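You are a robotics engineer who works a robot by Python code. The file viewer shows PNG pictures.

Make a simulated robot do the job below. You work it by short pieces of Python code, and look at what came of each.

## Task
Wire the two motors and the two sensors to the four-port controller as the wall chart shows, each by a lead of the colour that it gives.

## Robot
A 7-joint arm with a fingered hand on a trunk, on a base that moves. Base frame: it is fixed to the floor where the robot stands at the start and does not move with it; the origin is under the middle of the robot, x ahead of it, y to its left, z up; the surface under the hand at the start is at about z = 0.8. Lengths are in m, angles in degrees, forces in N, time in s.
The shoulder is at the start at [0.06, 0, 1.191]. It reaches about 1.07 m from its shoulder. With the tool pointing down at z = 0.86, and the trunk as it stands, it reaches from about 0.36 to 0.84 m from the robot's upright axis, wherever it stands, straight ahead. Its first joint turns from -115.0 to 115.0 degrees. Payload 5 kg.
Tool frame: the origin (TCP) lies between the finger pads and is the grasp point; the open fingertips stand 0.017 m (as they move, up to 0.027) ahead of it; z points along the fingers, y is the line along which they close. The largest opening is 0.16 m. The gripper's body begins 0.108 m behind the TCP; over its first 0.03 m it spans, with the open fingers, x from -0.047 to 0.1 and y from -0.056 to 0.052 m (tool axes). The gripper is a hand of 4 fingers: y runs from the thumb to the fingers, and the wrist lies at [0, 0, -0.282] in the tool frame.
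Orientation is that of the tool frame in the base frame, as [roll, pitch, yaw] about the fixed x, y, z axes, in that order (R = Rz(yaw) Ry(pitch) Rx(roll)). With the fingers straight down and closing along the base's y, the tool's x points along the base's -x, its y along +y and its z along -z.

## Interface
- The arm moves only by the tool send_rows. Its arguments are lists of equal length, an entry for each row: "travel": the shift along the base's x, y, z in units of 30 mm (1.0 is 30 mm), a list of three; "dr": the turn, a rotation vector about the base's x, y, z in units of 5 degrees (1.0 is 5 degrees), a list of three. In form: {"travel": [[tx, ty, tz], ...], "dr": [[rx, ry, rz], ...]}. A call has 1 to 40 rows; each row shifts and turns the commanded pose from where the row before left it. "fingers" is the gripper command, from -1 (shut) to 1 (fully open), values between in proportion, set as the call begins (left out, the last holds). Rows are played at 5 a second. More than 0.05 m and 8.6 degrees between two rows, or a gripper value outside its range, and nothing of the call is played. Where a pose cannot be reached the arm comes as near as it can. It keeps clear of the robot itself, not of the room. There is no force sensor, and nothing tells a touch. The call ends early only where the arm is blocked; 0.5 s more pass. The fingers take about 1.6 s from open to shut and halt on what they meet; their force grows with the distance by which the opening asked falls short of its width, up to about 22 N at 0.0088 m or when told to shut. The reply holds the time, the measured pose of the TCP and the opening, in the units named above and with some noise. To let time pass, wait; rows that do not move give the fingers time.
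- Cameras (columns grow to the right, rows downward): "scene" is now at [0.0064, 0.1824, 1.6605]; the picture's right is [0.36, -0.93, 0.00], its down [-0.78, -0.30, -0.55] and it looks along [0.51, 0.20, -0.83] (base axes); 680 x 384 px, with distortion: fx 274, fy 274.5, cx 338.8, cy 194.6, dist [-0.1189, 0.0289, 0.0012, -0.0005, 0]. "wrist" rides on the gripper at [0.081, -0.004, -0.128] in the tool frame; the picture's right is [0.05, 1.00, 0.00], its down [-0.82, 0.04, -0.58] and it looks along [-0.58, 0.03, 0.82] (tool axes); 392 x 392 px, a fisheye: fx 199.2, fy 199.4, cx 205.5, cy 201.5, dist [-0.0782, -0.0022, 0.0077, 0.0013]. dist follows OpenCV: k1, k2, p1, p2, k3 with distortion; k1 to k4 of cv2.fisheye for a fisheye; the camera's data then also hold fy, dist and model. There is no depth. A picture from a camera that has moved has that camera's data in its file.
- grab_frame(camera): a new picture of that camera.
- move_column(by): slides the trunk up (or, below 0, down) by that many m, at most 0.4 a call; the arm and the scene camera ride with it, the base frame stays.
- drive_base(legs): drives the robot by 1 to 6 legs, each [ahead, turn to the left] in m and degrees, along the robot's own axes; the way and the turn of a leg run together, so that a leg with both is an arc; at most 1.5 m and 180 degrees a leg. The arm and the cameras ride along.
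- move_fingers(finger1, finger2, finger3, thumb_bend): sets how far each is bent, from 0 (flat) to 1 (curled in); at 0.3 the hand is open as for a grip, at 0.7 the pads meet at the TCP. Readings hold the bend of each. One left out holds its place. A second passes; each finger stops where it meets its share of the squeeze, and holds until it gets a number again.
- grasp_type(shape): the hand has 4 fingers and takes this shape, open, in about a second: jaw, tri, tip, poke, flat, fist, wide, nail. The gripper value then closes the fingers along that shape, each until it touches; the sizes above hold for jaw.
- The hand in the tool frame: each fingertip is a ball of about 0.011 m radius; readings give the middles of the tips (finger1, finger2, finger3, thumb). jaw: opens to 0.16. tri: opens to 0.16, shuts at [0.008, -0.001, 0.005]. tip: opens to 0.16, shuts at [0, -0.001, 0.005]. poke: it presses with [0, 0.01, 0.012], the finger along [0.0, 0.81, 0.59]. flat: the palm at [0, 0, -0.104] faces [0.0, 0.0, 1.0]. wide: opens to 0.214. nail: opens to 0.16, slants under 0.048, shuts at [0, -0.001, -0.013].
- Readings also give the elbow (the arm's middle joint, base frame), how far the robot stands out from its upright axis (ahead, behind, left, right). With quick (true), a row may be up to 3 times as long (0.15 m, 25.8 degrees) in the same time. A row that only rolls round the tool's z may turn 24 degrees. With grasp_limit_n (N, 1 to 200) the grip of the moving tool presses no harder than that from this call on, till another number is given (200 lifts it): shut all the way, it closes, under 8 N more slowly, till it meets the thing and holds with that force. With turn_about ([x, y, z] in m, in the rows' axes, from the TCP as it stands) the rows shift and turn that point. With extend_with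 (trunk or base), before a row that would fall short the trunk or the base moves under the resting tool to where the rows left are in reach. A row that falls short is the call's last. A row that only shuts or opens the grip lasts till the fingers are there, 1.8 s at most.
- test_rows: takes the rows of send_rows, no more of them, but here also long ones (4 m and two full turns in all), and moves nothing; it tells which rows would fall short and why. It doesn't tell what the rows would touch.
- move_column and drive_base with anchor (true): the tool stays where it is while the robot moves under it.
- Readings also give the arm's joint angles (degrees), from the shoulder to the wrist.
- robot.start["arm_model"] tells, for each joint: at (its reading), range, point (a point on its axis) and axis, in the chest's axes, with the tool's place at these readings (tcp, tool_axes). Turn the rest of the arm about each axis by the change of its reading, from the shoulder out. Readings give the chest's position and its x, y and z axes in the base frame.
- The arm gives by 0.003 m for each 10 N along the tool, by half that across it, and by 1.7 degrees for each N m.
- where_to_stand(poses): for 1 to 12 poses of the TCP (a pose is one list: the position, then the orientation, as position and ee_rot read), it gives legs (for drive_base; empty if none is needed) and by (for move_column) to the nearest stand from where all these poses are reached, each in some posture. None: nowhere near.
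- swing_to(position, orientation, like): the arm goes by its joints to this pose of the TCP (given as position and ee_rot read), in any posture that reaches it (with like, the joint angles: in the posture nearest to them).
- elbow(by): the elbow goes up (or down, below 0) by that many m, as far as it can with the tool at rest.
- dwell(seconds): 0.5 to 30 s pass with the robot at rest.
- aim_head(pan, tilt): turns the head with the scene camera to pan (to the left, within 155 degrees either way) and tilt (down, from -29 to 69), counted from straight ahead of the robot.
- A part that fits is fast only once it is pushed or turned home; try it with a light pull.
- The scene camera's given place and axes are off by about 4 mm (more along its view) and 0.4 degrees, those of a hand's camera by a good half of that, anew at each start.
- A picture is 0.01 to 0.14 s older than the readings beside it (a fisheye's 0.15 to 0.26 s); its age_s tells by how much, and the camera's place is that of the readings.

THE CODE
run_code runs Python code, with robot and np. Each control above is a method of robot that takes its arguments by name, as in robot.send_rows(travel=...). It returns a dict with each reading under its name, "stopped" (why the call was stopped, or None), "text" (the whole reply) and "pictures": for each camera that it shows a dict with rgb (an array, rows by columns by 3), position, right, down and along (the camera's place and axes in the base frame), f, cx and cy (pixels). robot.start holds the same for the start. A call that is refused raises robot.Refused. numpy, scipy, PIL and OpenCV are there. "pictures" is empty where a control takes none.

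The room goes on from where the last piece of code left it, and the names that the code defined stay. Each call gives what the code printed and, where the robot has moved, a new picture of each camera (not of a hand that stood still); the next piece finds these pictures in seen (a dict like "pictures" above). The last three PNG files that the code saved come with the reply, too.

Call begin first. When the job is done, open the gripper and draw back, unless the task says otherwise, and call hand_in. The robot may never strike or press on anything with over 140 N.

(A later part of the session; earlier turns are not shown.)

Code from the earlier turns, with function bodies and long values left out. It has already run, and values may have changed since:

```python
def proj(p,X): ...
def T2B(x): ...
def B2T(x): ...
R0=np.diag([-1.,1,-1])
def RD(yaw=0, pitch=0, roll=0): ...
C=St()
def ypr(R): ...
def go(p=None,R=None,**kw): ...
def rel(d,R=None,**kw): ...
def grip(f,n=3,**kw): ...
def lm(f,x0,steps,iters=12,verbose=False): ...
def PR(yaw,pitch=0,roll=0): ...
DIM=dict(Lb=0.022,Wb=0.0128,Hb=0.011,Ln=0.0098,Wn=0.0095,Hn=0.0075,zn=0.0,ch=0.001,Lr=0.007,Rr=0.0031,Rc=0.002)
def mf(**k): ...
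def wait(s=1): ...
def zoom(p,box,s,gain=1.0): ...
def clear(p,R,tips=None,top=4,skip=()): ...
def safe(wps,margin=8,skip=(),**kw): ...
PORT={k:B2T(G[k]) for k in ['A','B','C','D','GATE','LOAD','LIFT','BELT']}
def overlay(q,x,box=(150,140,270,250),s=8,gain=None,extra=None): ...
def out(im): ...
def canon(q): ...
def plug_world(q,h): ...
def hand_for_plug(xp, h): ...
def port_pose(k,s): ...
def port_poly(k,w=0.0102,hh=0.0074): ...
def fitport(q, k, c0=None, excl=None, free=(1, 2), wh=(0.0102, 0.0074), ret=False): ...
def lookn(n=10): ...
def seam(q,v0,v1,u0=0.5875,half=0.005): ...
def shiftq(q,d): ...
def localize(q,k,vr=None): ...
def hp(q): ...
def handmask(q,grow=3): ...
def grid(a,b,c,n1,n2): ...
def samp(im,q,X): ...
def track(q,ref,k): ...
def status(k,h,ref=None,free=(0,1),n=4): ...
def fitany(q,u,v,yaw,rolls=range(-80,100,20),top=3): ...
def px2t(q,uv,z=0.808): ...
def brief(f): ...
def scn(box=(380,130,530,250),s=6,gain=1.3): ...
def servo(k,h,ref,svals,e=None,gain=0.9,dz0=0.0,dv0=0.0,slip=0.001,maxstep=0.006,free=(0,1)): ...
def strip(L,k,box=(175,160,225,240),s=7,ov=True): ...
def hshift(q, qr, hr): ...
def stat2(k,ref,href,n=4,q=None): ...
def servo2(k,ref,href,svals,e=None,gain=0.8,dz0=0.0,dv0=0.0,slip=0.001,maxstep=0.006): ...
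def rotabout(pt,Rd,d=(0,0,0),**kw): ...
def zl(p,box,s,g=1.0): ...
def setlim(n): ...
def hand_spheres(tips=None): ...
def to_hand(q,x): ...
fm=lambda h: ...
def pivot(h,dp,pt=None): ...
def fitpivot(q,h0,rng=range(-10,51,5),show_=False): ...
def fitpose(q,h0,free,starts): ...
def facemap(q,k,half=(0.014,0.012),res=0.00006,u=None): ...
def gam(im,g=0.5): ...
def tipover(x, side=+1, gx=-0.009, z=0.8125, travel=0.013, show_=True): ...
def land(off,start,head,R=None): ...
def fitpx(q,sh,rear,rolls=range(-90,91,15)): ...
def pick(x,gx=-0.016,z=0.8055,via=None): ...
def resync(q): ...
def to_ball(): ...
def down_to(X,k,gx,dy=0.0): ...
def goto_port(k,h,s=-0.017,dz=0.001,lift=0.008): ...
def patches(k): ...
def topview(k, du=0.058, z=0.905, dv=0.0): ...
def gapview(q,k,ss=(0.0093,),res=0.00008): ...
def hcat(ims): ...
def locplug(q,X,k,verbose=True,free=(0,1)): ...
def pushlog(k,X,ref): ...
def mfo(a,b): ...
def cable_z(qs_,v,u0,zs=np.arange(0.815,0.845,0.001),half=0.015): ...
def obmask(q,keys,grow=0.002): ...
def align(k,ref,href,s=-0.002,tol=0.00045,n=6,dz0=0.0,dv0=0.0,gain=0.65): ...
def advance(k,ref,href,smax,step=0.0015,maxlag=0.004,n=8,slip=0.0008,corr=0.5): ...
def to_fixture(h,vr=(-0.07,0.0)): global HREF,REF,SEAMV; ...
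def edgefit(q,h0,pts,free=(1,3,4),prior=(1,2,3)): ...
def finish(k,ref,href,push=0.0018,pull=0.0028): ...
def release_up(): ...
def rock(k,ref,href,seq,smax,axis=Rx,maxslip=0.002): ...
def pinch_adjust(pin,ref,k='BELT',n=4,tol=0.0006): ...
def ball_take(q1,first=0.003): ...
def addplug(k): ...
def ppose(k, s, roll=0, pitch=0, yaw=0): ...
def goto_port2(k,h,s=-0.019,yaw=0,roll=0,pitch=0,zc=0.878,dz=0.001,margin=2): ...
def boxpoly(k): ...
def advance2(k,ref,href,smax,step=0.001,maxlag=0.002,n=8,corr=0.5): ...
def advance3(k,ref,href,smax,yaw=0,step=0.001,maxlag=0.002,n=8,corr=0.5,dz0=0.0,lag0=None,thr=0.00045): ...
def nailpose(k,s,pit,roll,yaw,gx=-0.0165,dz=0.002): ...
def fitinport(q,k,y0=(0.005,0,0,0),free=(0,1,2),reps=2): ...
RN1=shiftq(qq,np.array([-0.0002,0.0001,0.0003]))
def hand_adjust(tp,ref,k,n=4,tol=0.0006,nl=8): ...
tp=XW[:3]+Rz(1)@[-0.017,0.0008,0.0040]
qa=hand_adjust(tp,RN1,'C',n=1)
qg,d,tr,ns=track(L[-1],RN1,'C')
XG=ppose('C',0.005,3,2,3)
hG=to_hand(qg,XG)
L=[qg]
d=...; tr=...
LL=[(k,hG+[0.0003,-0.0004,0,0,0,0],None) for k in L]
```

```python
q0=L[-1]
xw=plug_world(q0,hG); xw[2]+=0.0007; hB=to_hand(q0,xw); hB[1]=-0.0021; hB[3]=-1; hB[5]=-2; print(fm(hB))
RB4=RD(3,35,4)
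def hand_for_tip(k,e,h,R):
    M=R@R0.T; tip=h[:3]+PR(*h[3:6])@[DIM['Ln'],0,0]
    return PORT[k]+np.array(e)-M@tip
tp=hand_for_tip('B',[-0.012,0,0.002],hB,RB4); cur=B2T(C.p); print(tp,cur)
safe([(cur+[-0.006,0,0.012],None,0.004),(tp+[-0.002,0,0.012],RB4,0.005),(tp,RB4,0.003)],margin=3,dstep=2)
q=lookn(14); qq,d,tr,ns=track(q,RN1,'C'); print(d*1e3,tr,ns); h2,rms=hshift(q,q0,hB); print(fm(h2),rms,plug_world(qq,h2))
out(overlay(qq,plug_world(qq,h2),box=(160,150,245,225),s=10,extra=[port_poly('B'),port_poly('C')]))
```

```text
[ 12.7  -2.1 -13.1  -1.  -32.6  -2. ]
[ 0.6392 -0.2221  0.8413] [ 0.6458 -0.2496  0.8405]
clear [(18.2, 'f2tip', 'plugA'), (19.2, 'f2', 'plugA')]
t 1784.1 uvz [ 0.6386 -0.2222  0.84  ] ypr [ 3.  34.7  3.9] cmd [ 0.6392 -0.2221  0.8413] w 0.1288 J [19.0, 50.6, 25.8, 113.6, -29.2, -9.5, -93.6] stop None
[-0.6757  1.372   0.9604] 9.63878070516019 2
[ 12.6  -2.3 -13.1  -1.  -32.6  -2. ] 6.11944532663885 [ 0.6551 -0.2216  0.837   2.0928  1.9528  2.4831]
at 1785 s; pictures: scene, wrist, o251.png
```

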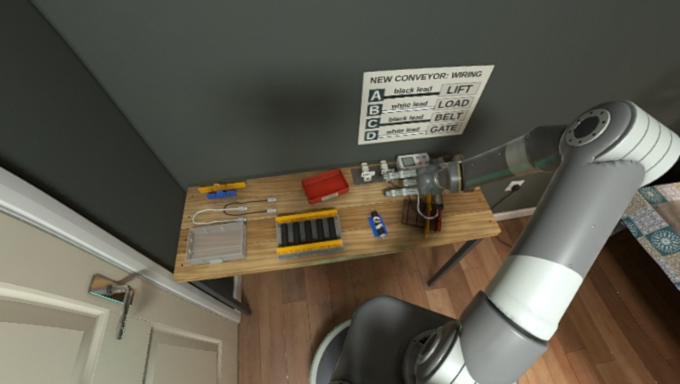

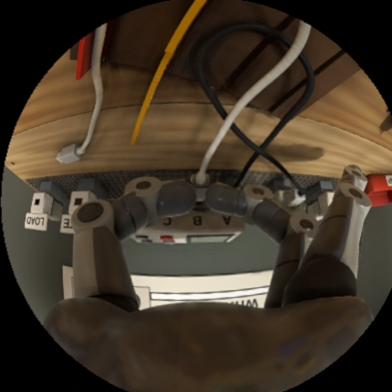

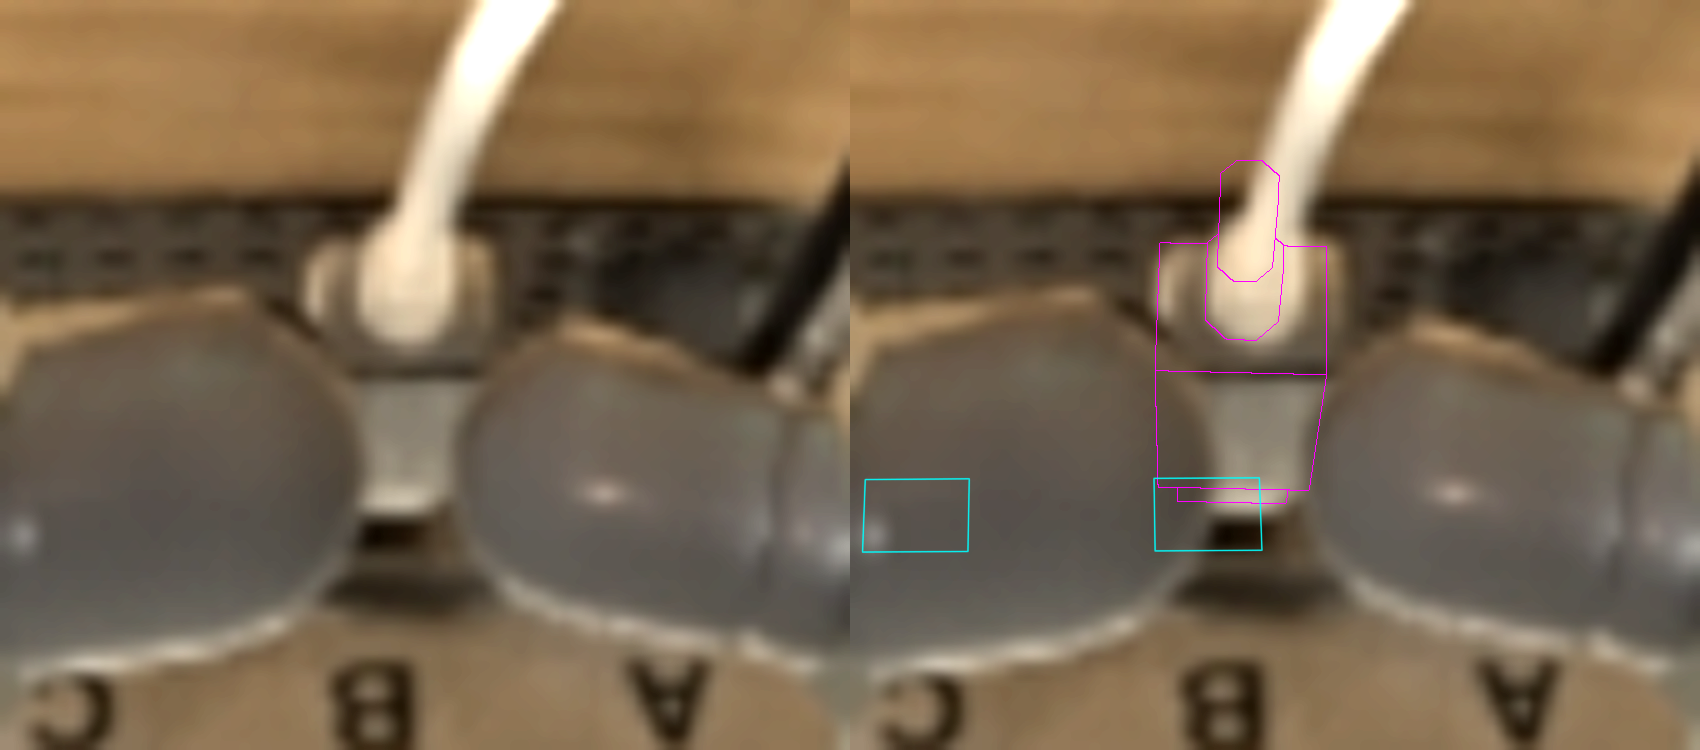

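```python
hB2=h2.copy(); hB2[4]=-31.3; hB2[:3]+=PR(0,-32,0)@[0,0,0.0005]; hB2[1]=-0.0020
REF=shiftq(qq,np.array([0,-0.0003,0])); HREF=(q,hB2)
RB5=RD(3,33.5,3)
tp=hand_for_tip('B',[-0.005,0,0.0],hB2,RB5); off=REF['hand'][0]-B2T(C.p)
print(clear(hand_for_tip('B',[0.005,0,0],hB2,RB5),RB5,top=3))
go(tp-off,RB5,step=0.003,dstep=2,verbose=False)
L=align('B',REF,HREF,s=-0.002,dz0=-0.0002)
out(strip(L,'B',box=(180,165,225,220),s=10))
```

```text
[(4.0, 'f2', 'plugA'), (4.3, 'f2tip', 'plugA'), (4.6, 'f3', 'LIFTlab')]
s -5.3 dv 0.1 dz -0.8 | h [12.8 -1.9] 5.5 | lag [-2.3  1.2 -1.3] | trk [-1.3  1.1  0.1] 6.7 w 0.1288
s -1.4 dv -0.4 dz -0.1 | h [13. -2.] 5.0 | lag [-1.9  0.8 -1.1] | trk [-1.   1.2  0.8] 8.5 w 0.1288
at 1788 s; pictures: scene, wrist, o252.png
```

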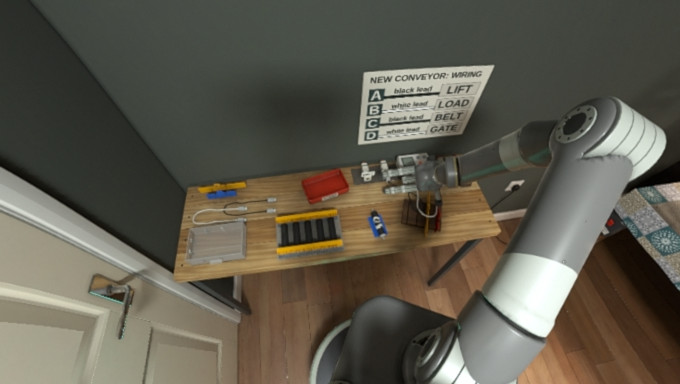

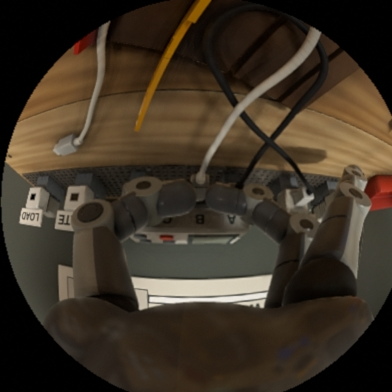

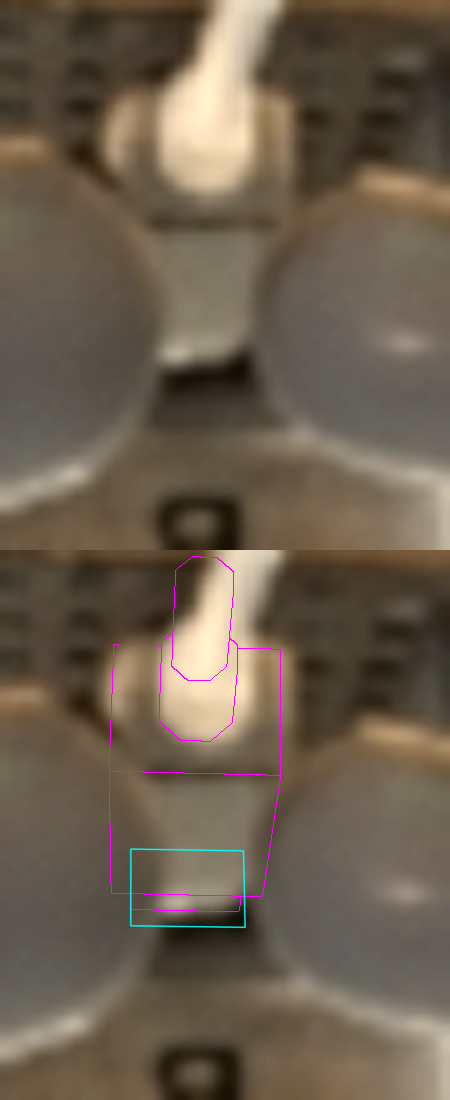

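```python
L=advance3('B',REF,HREF,0.003,yaw=2,step=0.001,maxlag=0.002,n=6,dz0=-0.0002)
out(strip(L,'B',box=(185,165,220,220),s=9)); print(C.last['fingertips'],C.last['bend'])
```

```text
s -1.4 dv -0.4 dz -0.1 | h [13. -2.] 5.1 | lag [-1.9  0.8 -1.1] | trk [-1.   1.2  0.8] 8.5 w 0.1288
s -0.4 dv -0.9 dz -0.1 | h [12.9 -2.1] 9.6 | lag [-1.9  0.5 -1.1] | trk [-1.5  0.7  0.6] 8.4 w 0.1288
s 0.4 dv -0.1 dz 0.1 | h [12.5 -1.9] 9.2 | lag [-1.7  0.6 -0.7] | trk [-1.1  0.7  1.3] 8.5 w 0.1288
s 0.4 dv -0.1 dz -0.0 | h [12.5 -1.9] 9.6 | lag [-2.7  0.6 -0.8] | trk [-1.   0.7  1.2] 8.4 w 0.1288
s 1.2 dv -0.5 dz 0.9 | h [12.3 -2. ] 10.6 | lag [-2.7  0.3  0.2] | trk [-2.3  1.   1.4] 8.4 w 0.1288
s 2.2 dv -1.0 dz -0.7 | h [11.1 -2. ] 12.9 | lag [-1.7 -0.4 -0.2] | trk [-1.4  0.6  1.3] 8.2 w 0.1288
slip
[[0.0306, 0.1248, -0.0154], [-0.0004, 0.0127, -0.0116], [-0.0296, 0.1263, -0.0158], [-0.0004, -0.0166, -0.0132]] [0.0, 0.73, 0.0, 0.6]
at 1793 s; pictures: scene, wrist, o253.png
```

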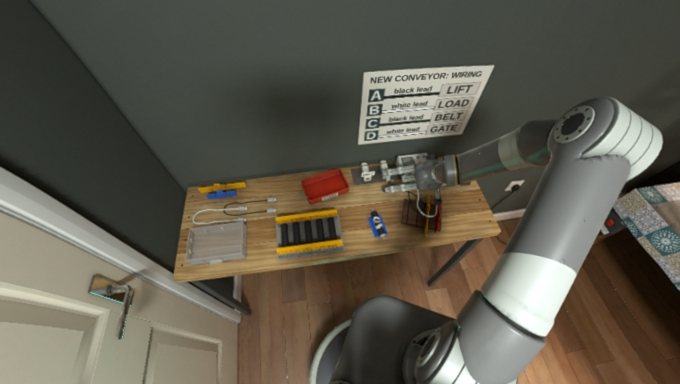

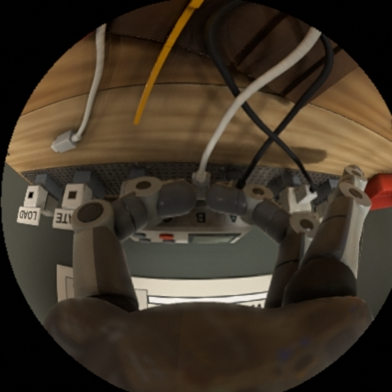

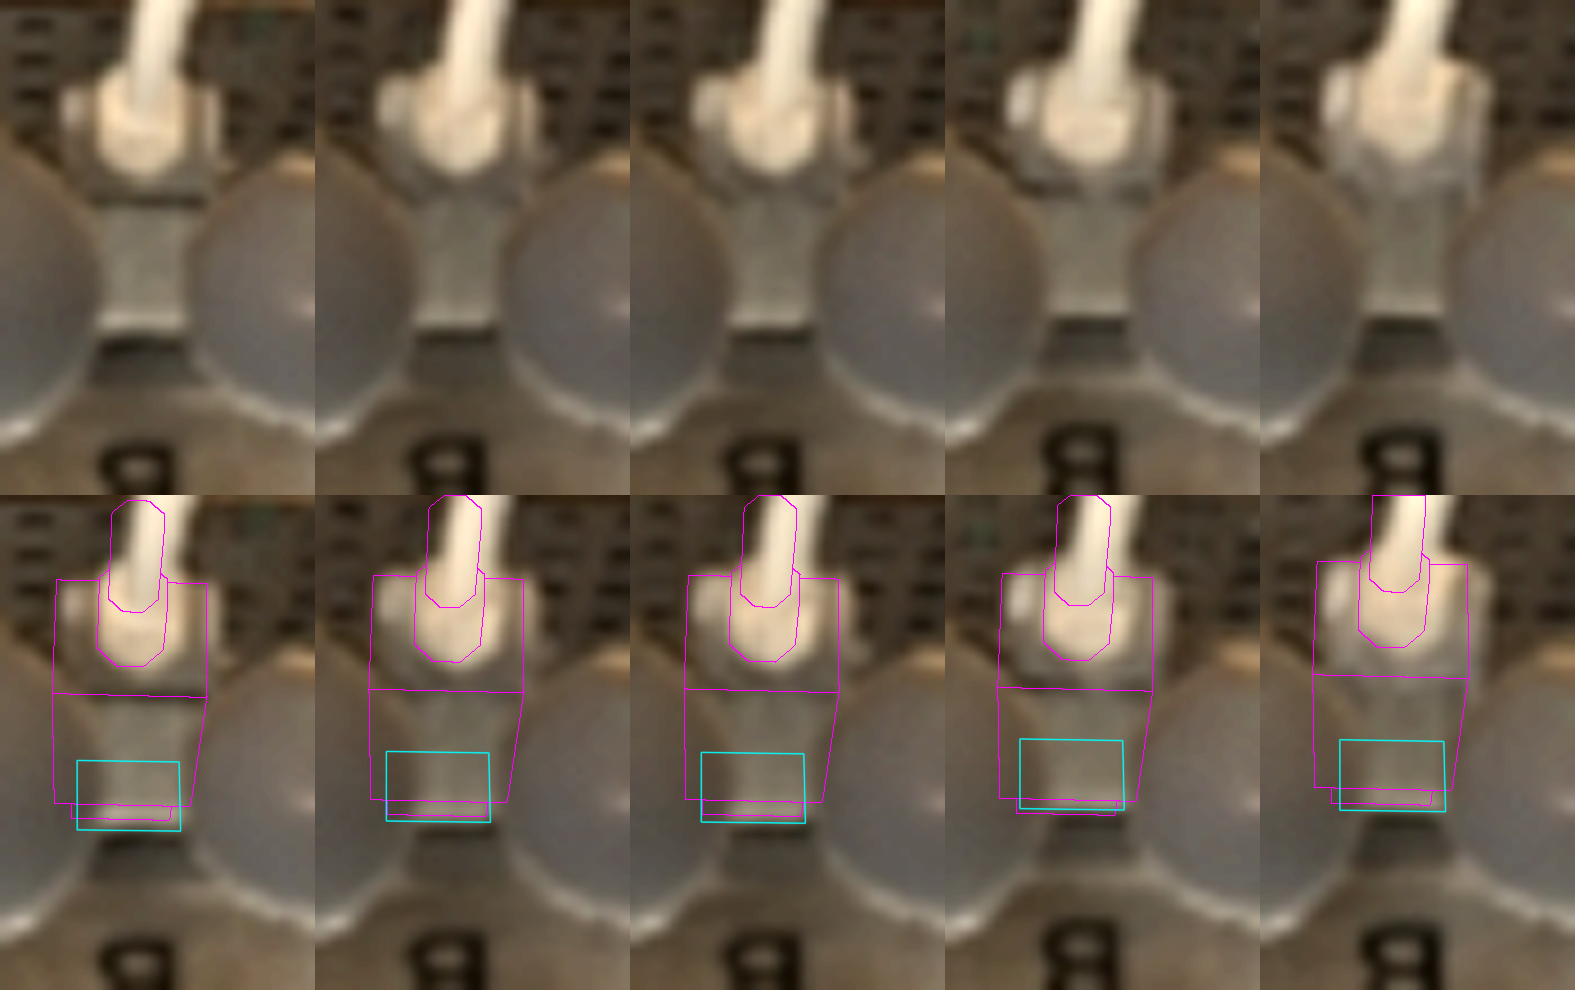

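```python
L2=[L[-1]]
for du in (0.003,0.003,0.006):
    rel([-du,0,0],step=0.002,verbose=False); L2.append(stat2('B',REF,HREF,n=12))
out(strip([(REF,hB2,None)]+L2,'B',box=(185,165,220,220),s=9)); print(C.last['fingertips'],C.last['bend'])
```

```text
s -1.5 dv -1.0 dz -1.7 | h [11.1 -1.9] 12.4 | lag [-2.4 -0.6 -1.1] | trk [-0.1  1.1  0.5] 7.7 w 0.1288
s -4.8 dv -0.4 dz -2.0 | h [11.  -1.8] 11.9 | lag [-2.7 -0.1 -1.4] | trk [-0.8  0.8  0.3] 6.5 w 0.1288
s -9.6 dv -0.2 dz -2.6 | h [11.3 -1.9] 12.7 | lag [-1.8  0.2 -2.1] | trk [-0.9  0.8  0.9] 7.6 w 0.1288
[[0.0306, 0.1248, -0.0154], [-0.0004, 0.0127, -0.0116], [-0.0296, 0.1263, -0.0158], [-0.0004, -0.0166, -0.0132]] [0.0, 0.73, 0.0, 0.6]
at 1797 s; pictures: scene, wrist, o254.png
```

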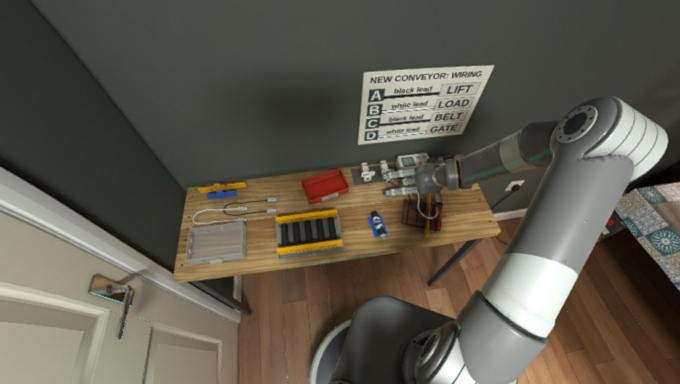

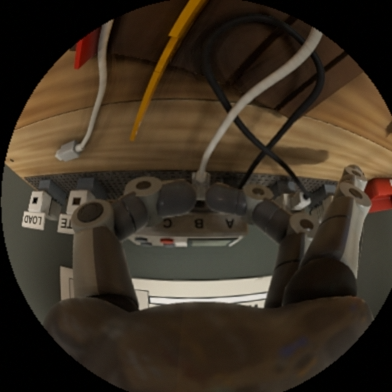

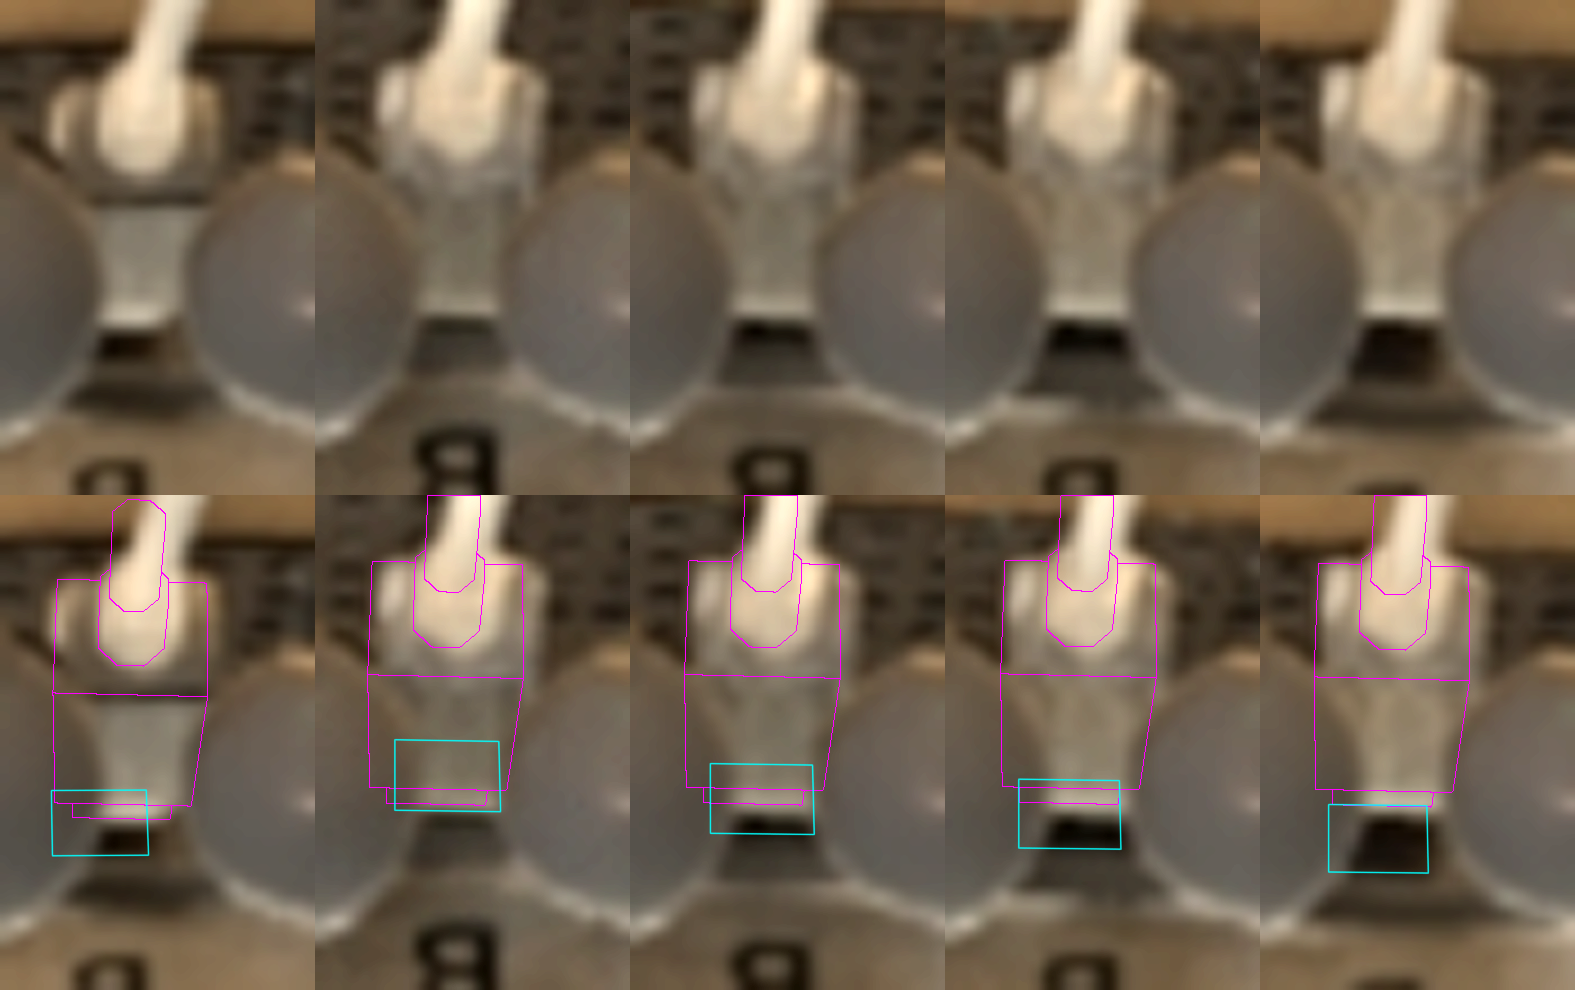

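```python
safe([(B2T(C.p)+[-0.016,0,0.004],None,0.004)],margin=3)
L=[lookn(10)]
for lim in (9,14):
    grip(-1,5,grasp_limit_n=lim); L.append(lookn(10))
out(np.hstack([zoom(k,(175,155,230,220),9,1.5) for k in L]))
```

```text
clear [(20.3, 'f2tip', 'plugA'), (21.2, 'f2', 'plugA')]
t 1798.7 uvz [ 0.628  -0.2232  0.841 ] ypr [ 3.  33.5  2.8] cmd [ 0.6288 -0.2226  0.8437] w 0.1288 J [17.5, 48.8, 23.9, 115.1, -28.9, -9.7, -93.0] stop None
f -1 w 0.0039 bend [0.18, 0.73, 0.25, 0.6] tips [[0.031, 0.1055, 0.0], [-0.0004, 0.0127, -0.0116], [-0.0298, 0.0968, 0.0041], [0.0, -0.015, -0.0134]] 
f -1 w 0.0038 bend [0.26, 0.73, 0.26, 0.6] tips [[0.0296, 0.0955, 0.0049], [-0.0004, 0.0127, -0.0116], [-0.0307, 0.0958, 0.0052], [0.0, -0.015, -0.0134]]
at 1803 s; pictures: scene, wrist, o255.png
```

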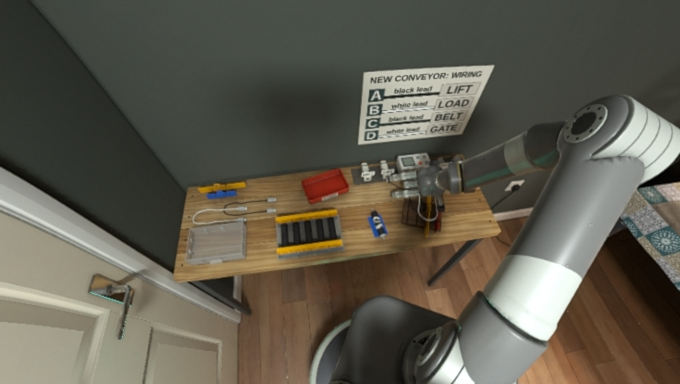

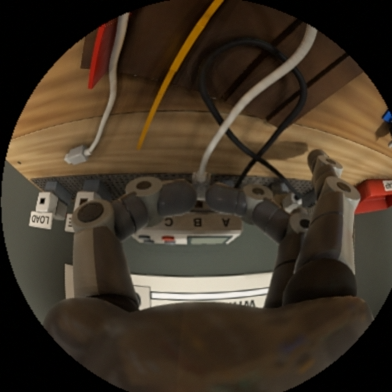

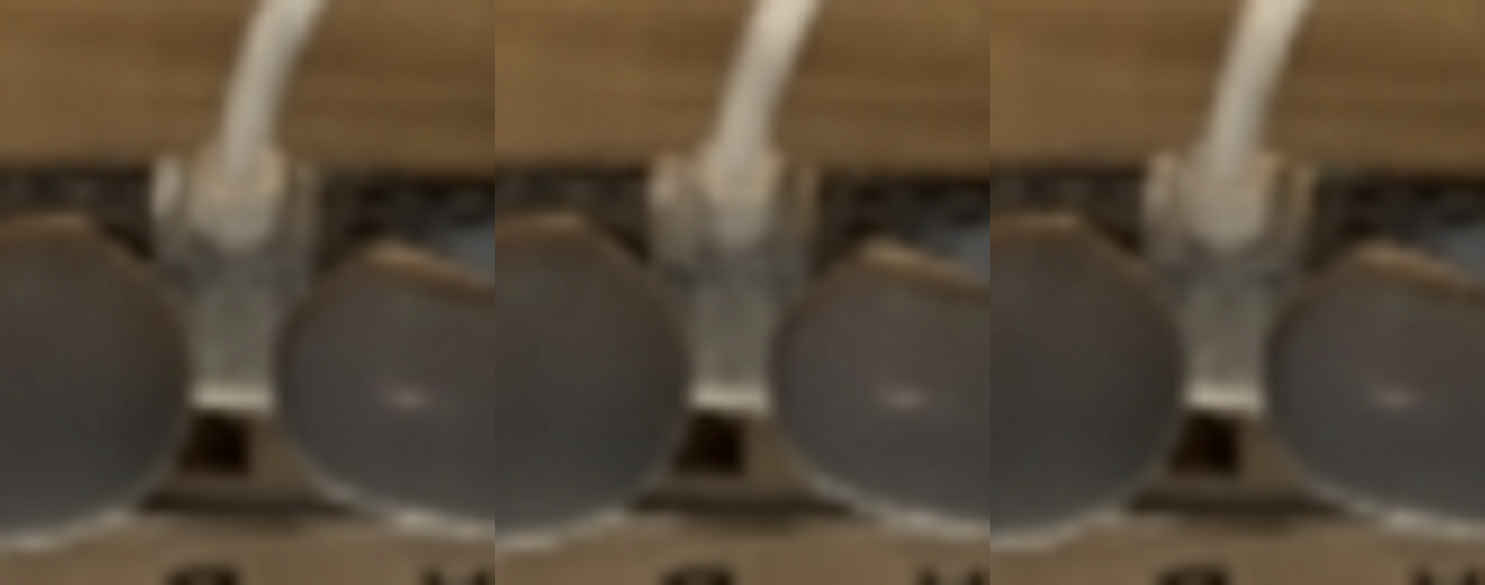

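```python
grip(-1,5,grasp_limit_n=200); L=[L[-1],lookn(10)]
mf(finger1=0.0,finger3=0.0); wait(1.5); L.append(lookn(20))
out(np.hstack([zoom(k,(175,155,230,220),9,1.5) for k in L]))
```

```text
f -1 w 0.0022 bend [0.27, 0.73, 0.26, 0.6] tips [[0.0304, 0.094, 0.0045], [0.0, 0.0135, -0.0127], [-0.0307, 0.0958, 0.0052], [0.0, -0.015, -0.0134]] 
{'finger1': 0.0, 'finger3': 0.0} w 0.1267 bend [0.03, 0.73, 0.04, 0.6] tips [[0.0292, 0.1228, -0.014], [0.0008, 0.0128, -0.0108], [-0.0302, 0.1217, -0.0126], [0.0, -0.015, -0.0134]] 
w 0.1297 bend [0.0, 0.73, 0.02, 0.6] tips [[0.0298, 0.1261, -0.0158], [0.0008, 0.0128, -0.0108], [-0.0306, 0.1236, -0.0149], [0.0, -0.015, -0.0134]]
at 1808 s; pictures: scene, wrist, o256.png
```

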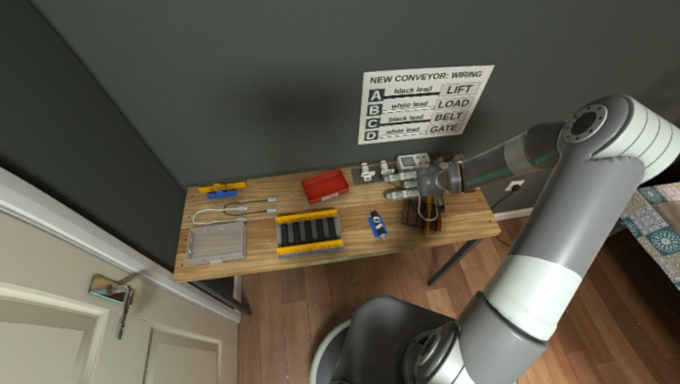

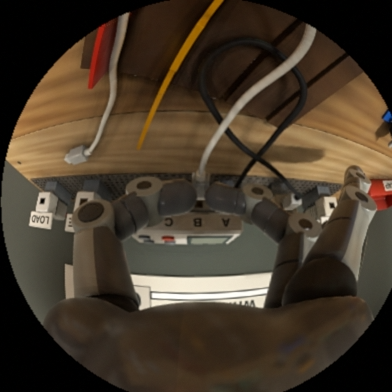

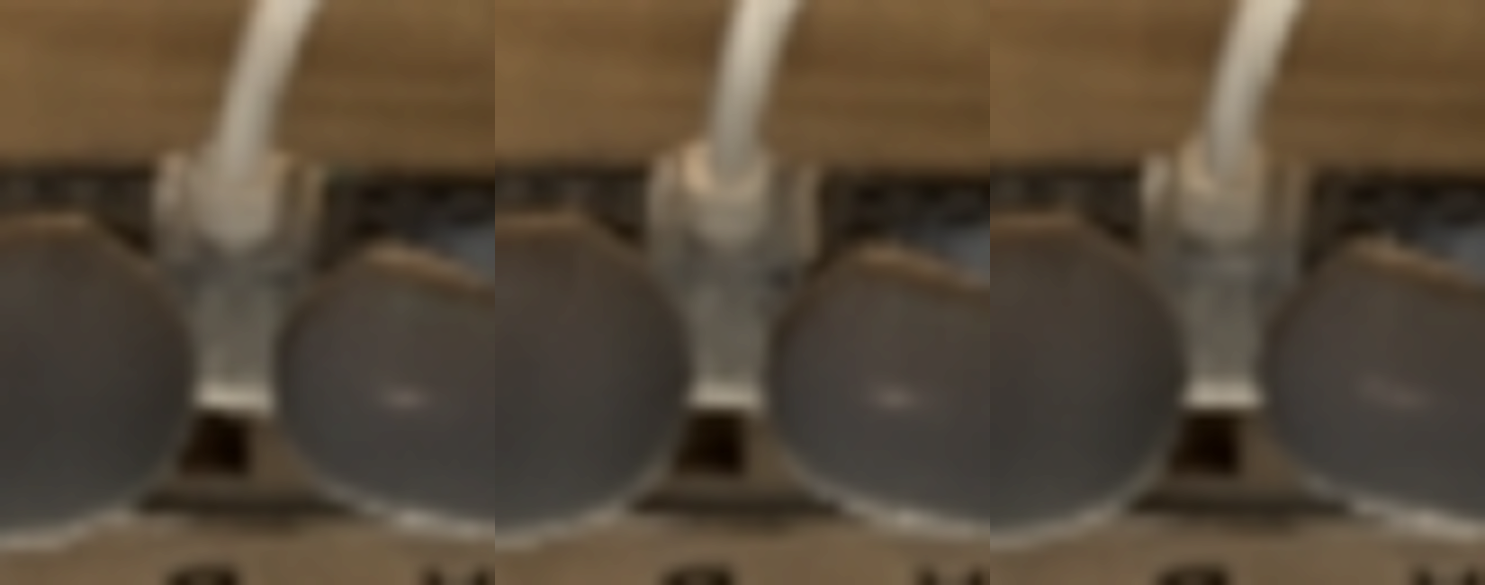

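```python
def rows_of(h,q=None):
    c=canon(q or L[-1]); Rp=PR(*h[3:6])
    P_=np.array([[0.0081,0,0.0033],[0,0,0.0054],[-0.022,0,0.0054],[-0.022,0,-0.0054],[-0.022,0,0]])@Rp.T+h[:3]
    return proj(c,T2B(P_))
print(rows_of(hB2).round(1))
ax=PR(*hB2[3:6])[:,0]; up=PR(*hB2[3:6])[:,2]
def mk(y): 
    h=hB2.copy(); h[:3]+=-0.0031*ax+y[0]*up; h[1]=y[2]; h[4]=y[1]; h[3]=0; h[5]=0; return h
def f(y):
    r=rows_of(mk(y)); return np.r_[r[:4,1]-[199.8,197.2,184.6,171.9],r[4,0]-200.9]
y,rms,sd=lm(f,np.array([0,-30,-0.001]),[2e-4,1,2e-4],10); h3=mk(y); print(fm(h3),f(y))
for yaw,pit,roll in ((3,32,3),(5,32,4),(6,33,5)):
    R=RD(yaw,pit,roll); print(yaw,pit,roll,[clear(hand_for_tip('B',[s,0,0],h3,R),R,top=2) for s in(0.001,0.0045)])
```

```text
[[197.9 200.4]
 [198.1 198.8]
 [198.9 186.6]
 [199.1 174. ]
 [199.  180.2]]
[ 10.4  -0.4 -10.8   0.  -30.2   0. ] [-0.3197  0.417  -0.1433  0.0455  0.    ]
3 32 3 [[(3.0, 'f3', 'LIFTlab'), (4.2, 'f2', 'plugA')], [(-0.4, 'f3', 'LIFTlab'), (2.1, 'f2', 'plugA')]]
5 32 4 [[(5.2, 'f2', 'plugA'), (6.6, 'f2tip', 'plugA')], [(3.1, 'f2', 'plugA'), (4.2, 'f3', 'LIFTlab')]]
6 33 5 [[(5.7, 'f2', 'plugA'), (7.2, 'f2tip', 'plugA')], [(3.5, 'f2', 'plugA'), (5.7, 'f2tip', 'plugA')]]
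at 1808 s; pictures: none, as the robot has not moved
```

```python
RB5=RD(3.5,32,3)
qq,d,tr,ns=track(L[-1],REF,'B'); off=qq['hand'][0]-B2T(C.p); print(off)
tp=hand_for_tip('B',[-0.006,0,0.0],h3,RB5)
go(tp-off,RB5,step=0.004,dstep=2,verbose=False)
q=lookn(20); HREF=(q,h3)
La=[stat2('B',REF,HREF,q=q)]
La+=align('B',REF,HREF,s=-0.002,dz0=-0.0003)
out(strip(La,'B',box=(180,165,225,220),s=10))
```

```text
[-0.0022  0.001  -0.0005]
s -5.6 dv -0.4 dz -0.6 | h [10.4 -0.4] 0.0 | lag [-1.8  0.7 -1.1] | trk [-0.9  0.9  1.7] 6.1 w 0.1297
s -5.7 dv -0.4 dz -0.6 | h [10.4 -0.4] 1.9 | lag [-1.8  0.7 -1.1] | trk [-1.   1.   1.7] 6.1 w 0.1297
s -2.5 dv -1.0 dz -0.2 | h [10.4 -0.4] 3.2 | lag [-2.4 -0.1 -1. ] | trk [-1.9  1.3  0.6] 6.9 w 0.1297
s -2.4 dv -0.1 dz 1.0 | h [10.4 -0.4] 3.6 | lag [-2.3  0.1  0.3] | trk [-1.   1.3  0.6] 7.9 w 0.1297
s -2.2 dv 0.0 dz -0.5 | h [10.3 -0.4] 3.0 | lag [-2.   0.2 -0.4] | trk [-0.3  0.8  0.2] 7.1 w 0.1297
at 1813 s; pictures: scene, wrist, o257.png
```

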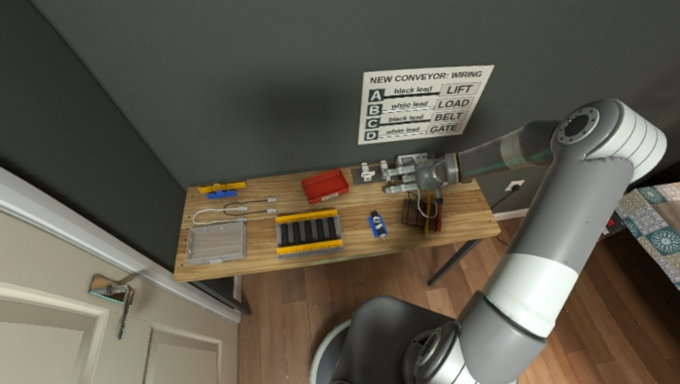

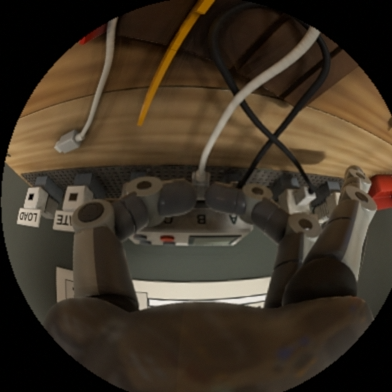

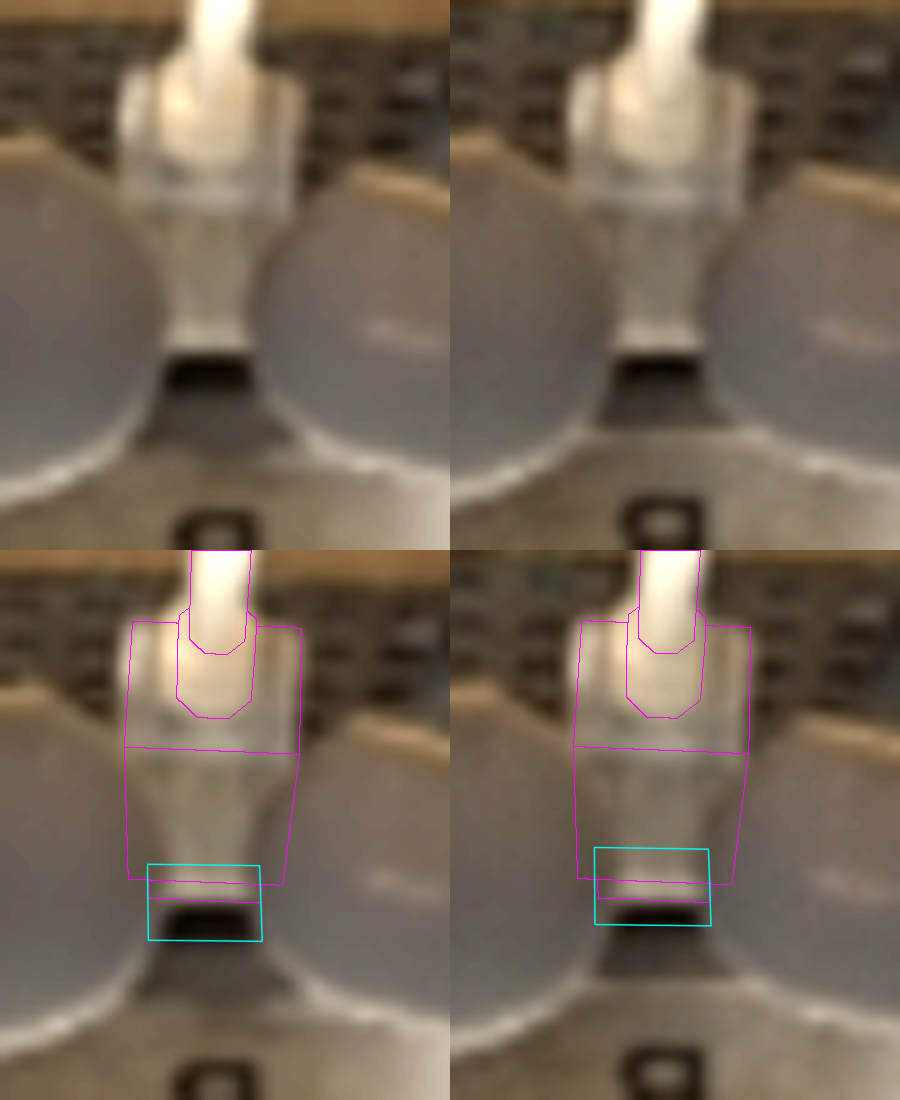

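```python
L=advance3('B',REF,HREF,0.0022,yaw=3,step=0.001,maxlag=0.002,n=7,dz0=-0.0003,thr=0.0006)
out(strip(L,'B',box=(185,165,220,220),s=8)); print(C.last['fingertips'],C.last['bend'])
```

```text
s -2.1 dv -0.0 dz -0.5 | h [10.4 -0.4] 3.1 | lag [-2.   0.2 -0.4] | trk [-0.3  0.7  0.2] 7.1 w 0.1297
s -1.2 dv 0.0 dz -0.7 | h [10.2 -0.3] 5.2 | lag [-2.   0.2 -0.4] | trk [-1.   1.4  1. ] 7.1 w 0.1297
s -0.7 dv -0.1 dz -0.6 | h [10.2 -0.4] 5.8 | lag [-2.4  0.  -0.4] | trk [-2.2  1.3 -0.5] 7.2 w 0.1297
s -0.4 dv -0.1 dz -0.4 | h [10.3 -0.3] 5.8 | lag [-3.1 -0.1 -0.2] | trk [-2.2  1.2 -0.4] 7.5 w 0.1297
s -0.2 dv 0.2 dz -0.8 | h [10.2 -0.3] 4.8 | lag [-3.9  0.3 -0.6] | trk [-1.3  1.1 -0.3] 7.4 w 0.1296
s 0.1 dv 0.3 dz -0.8 | h [10.4 -0.2] 4.8 | lag [-4.8  0.2 -0.7] | trk [-1.4  1.1 -0.2] 7.5 w 0.1298
lag
[[0.0298, 0.1261, -0.0158], [0.0008, 0.0128, -0.0108], [-0.0306, 0.1236, -0.0149], [0.0, -0.015, -0.0134]] [0.0, 0.73, 0.02, 0.6]
at 1818 s; pictures: scene, wrist, o258.png
```

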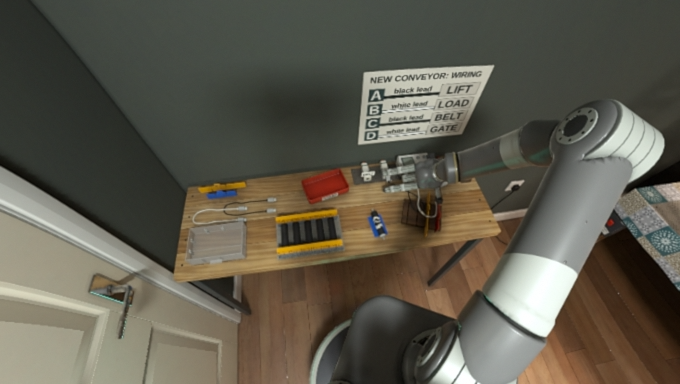

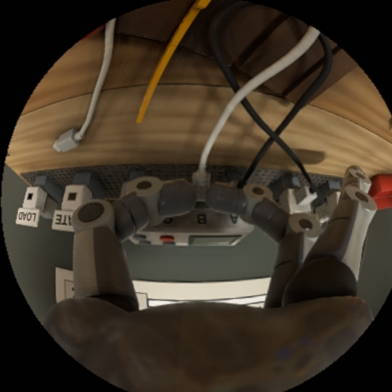

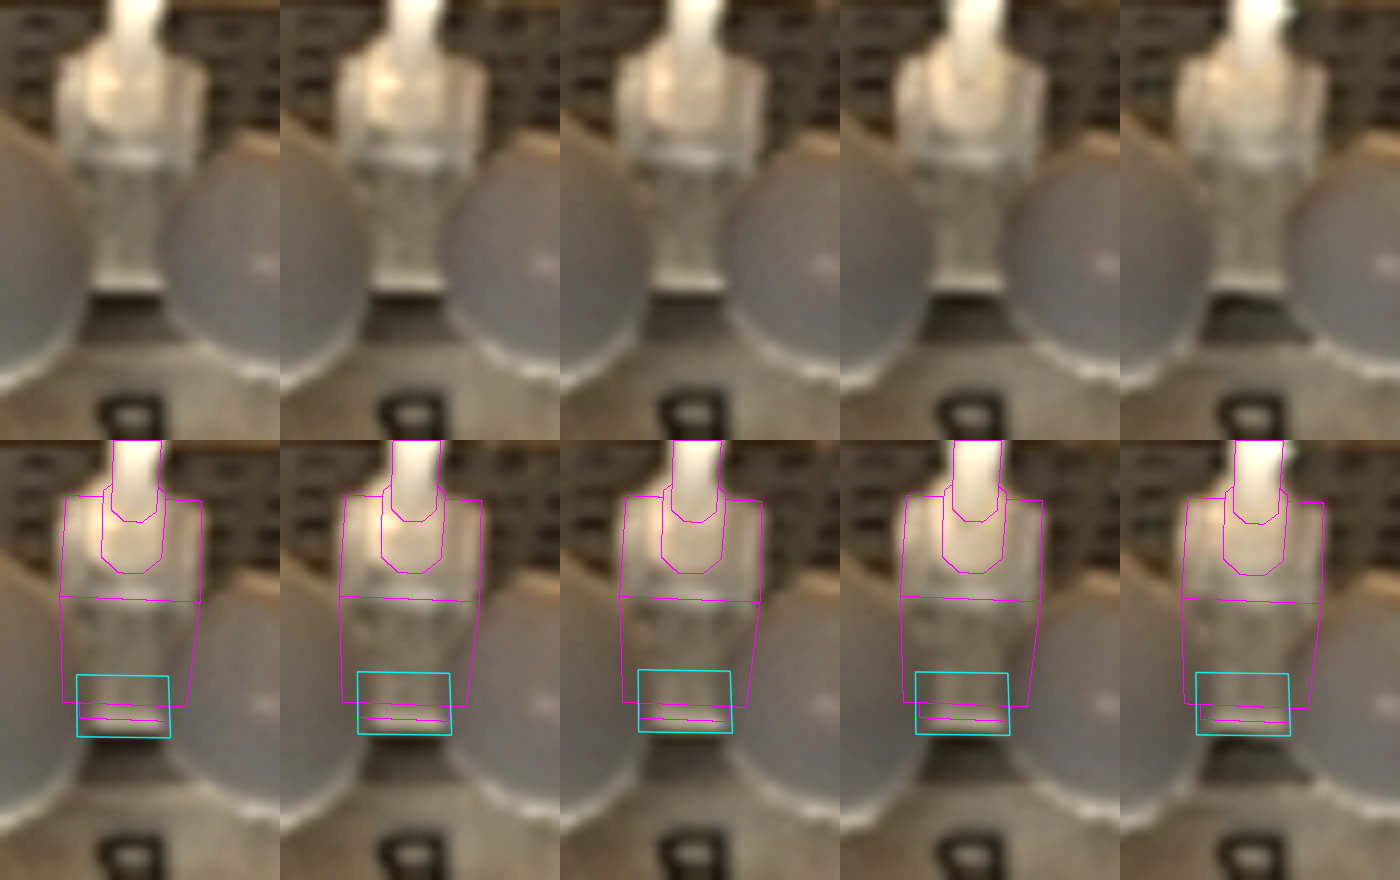

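```python
for q,h2,e in La+L: print(np.round(ypr(q['hand'][1]),2),np.round(q['hand'][0],4),np.round(e*1e3,1))
ims=[zoom(k[0],(188,165,214,215),14,1.8) for k in [La[0],La[1]]+L[::2]]
out(hcat(ims)); out(zoom(L[-1][0],(230,140,392,260),8,1.5))
```

```text
[ 3.34 32.08  3.22] [ 0.6491 -0.2243  0.8389] [-5.6 -0.4 -0.6]
[ 3.4  32.1   3.15] [ 0.6525 -0.2238  0.8389] [-2.2  0.  -0.5]
[ 3.35 32.06  3.15] [ 0.6536 -0.2239  0.8388] [-1.2  0.  -0.7]
[ 3.46 32.08  3.14] [ 0.6542 -0.224   0.8389] [-0.7 -0.1 -0.6]
[ 3.46 32.07  3.14] [ 0.6544 -0.2241  0.8391] [-0.4 -0.1 -0.4]
[ 3.27 32.06  3.14] [ 0.6547 -0.2237  0.8387] [-0.2  0.2 -0.8]
[ 3.32 32.05  3.19] [ 0.6547 -0.2238  0.8386] [ 0.1  0.3 -0.8]
at 1818 s; pictures: o259.png, o260.png
```

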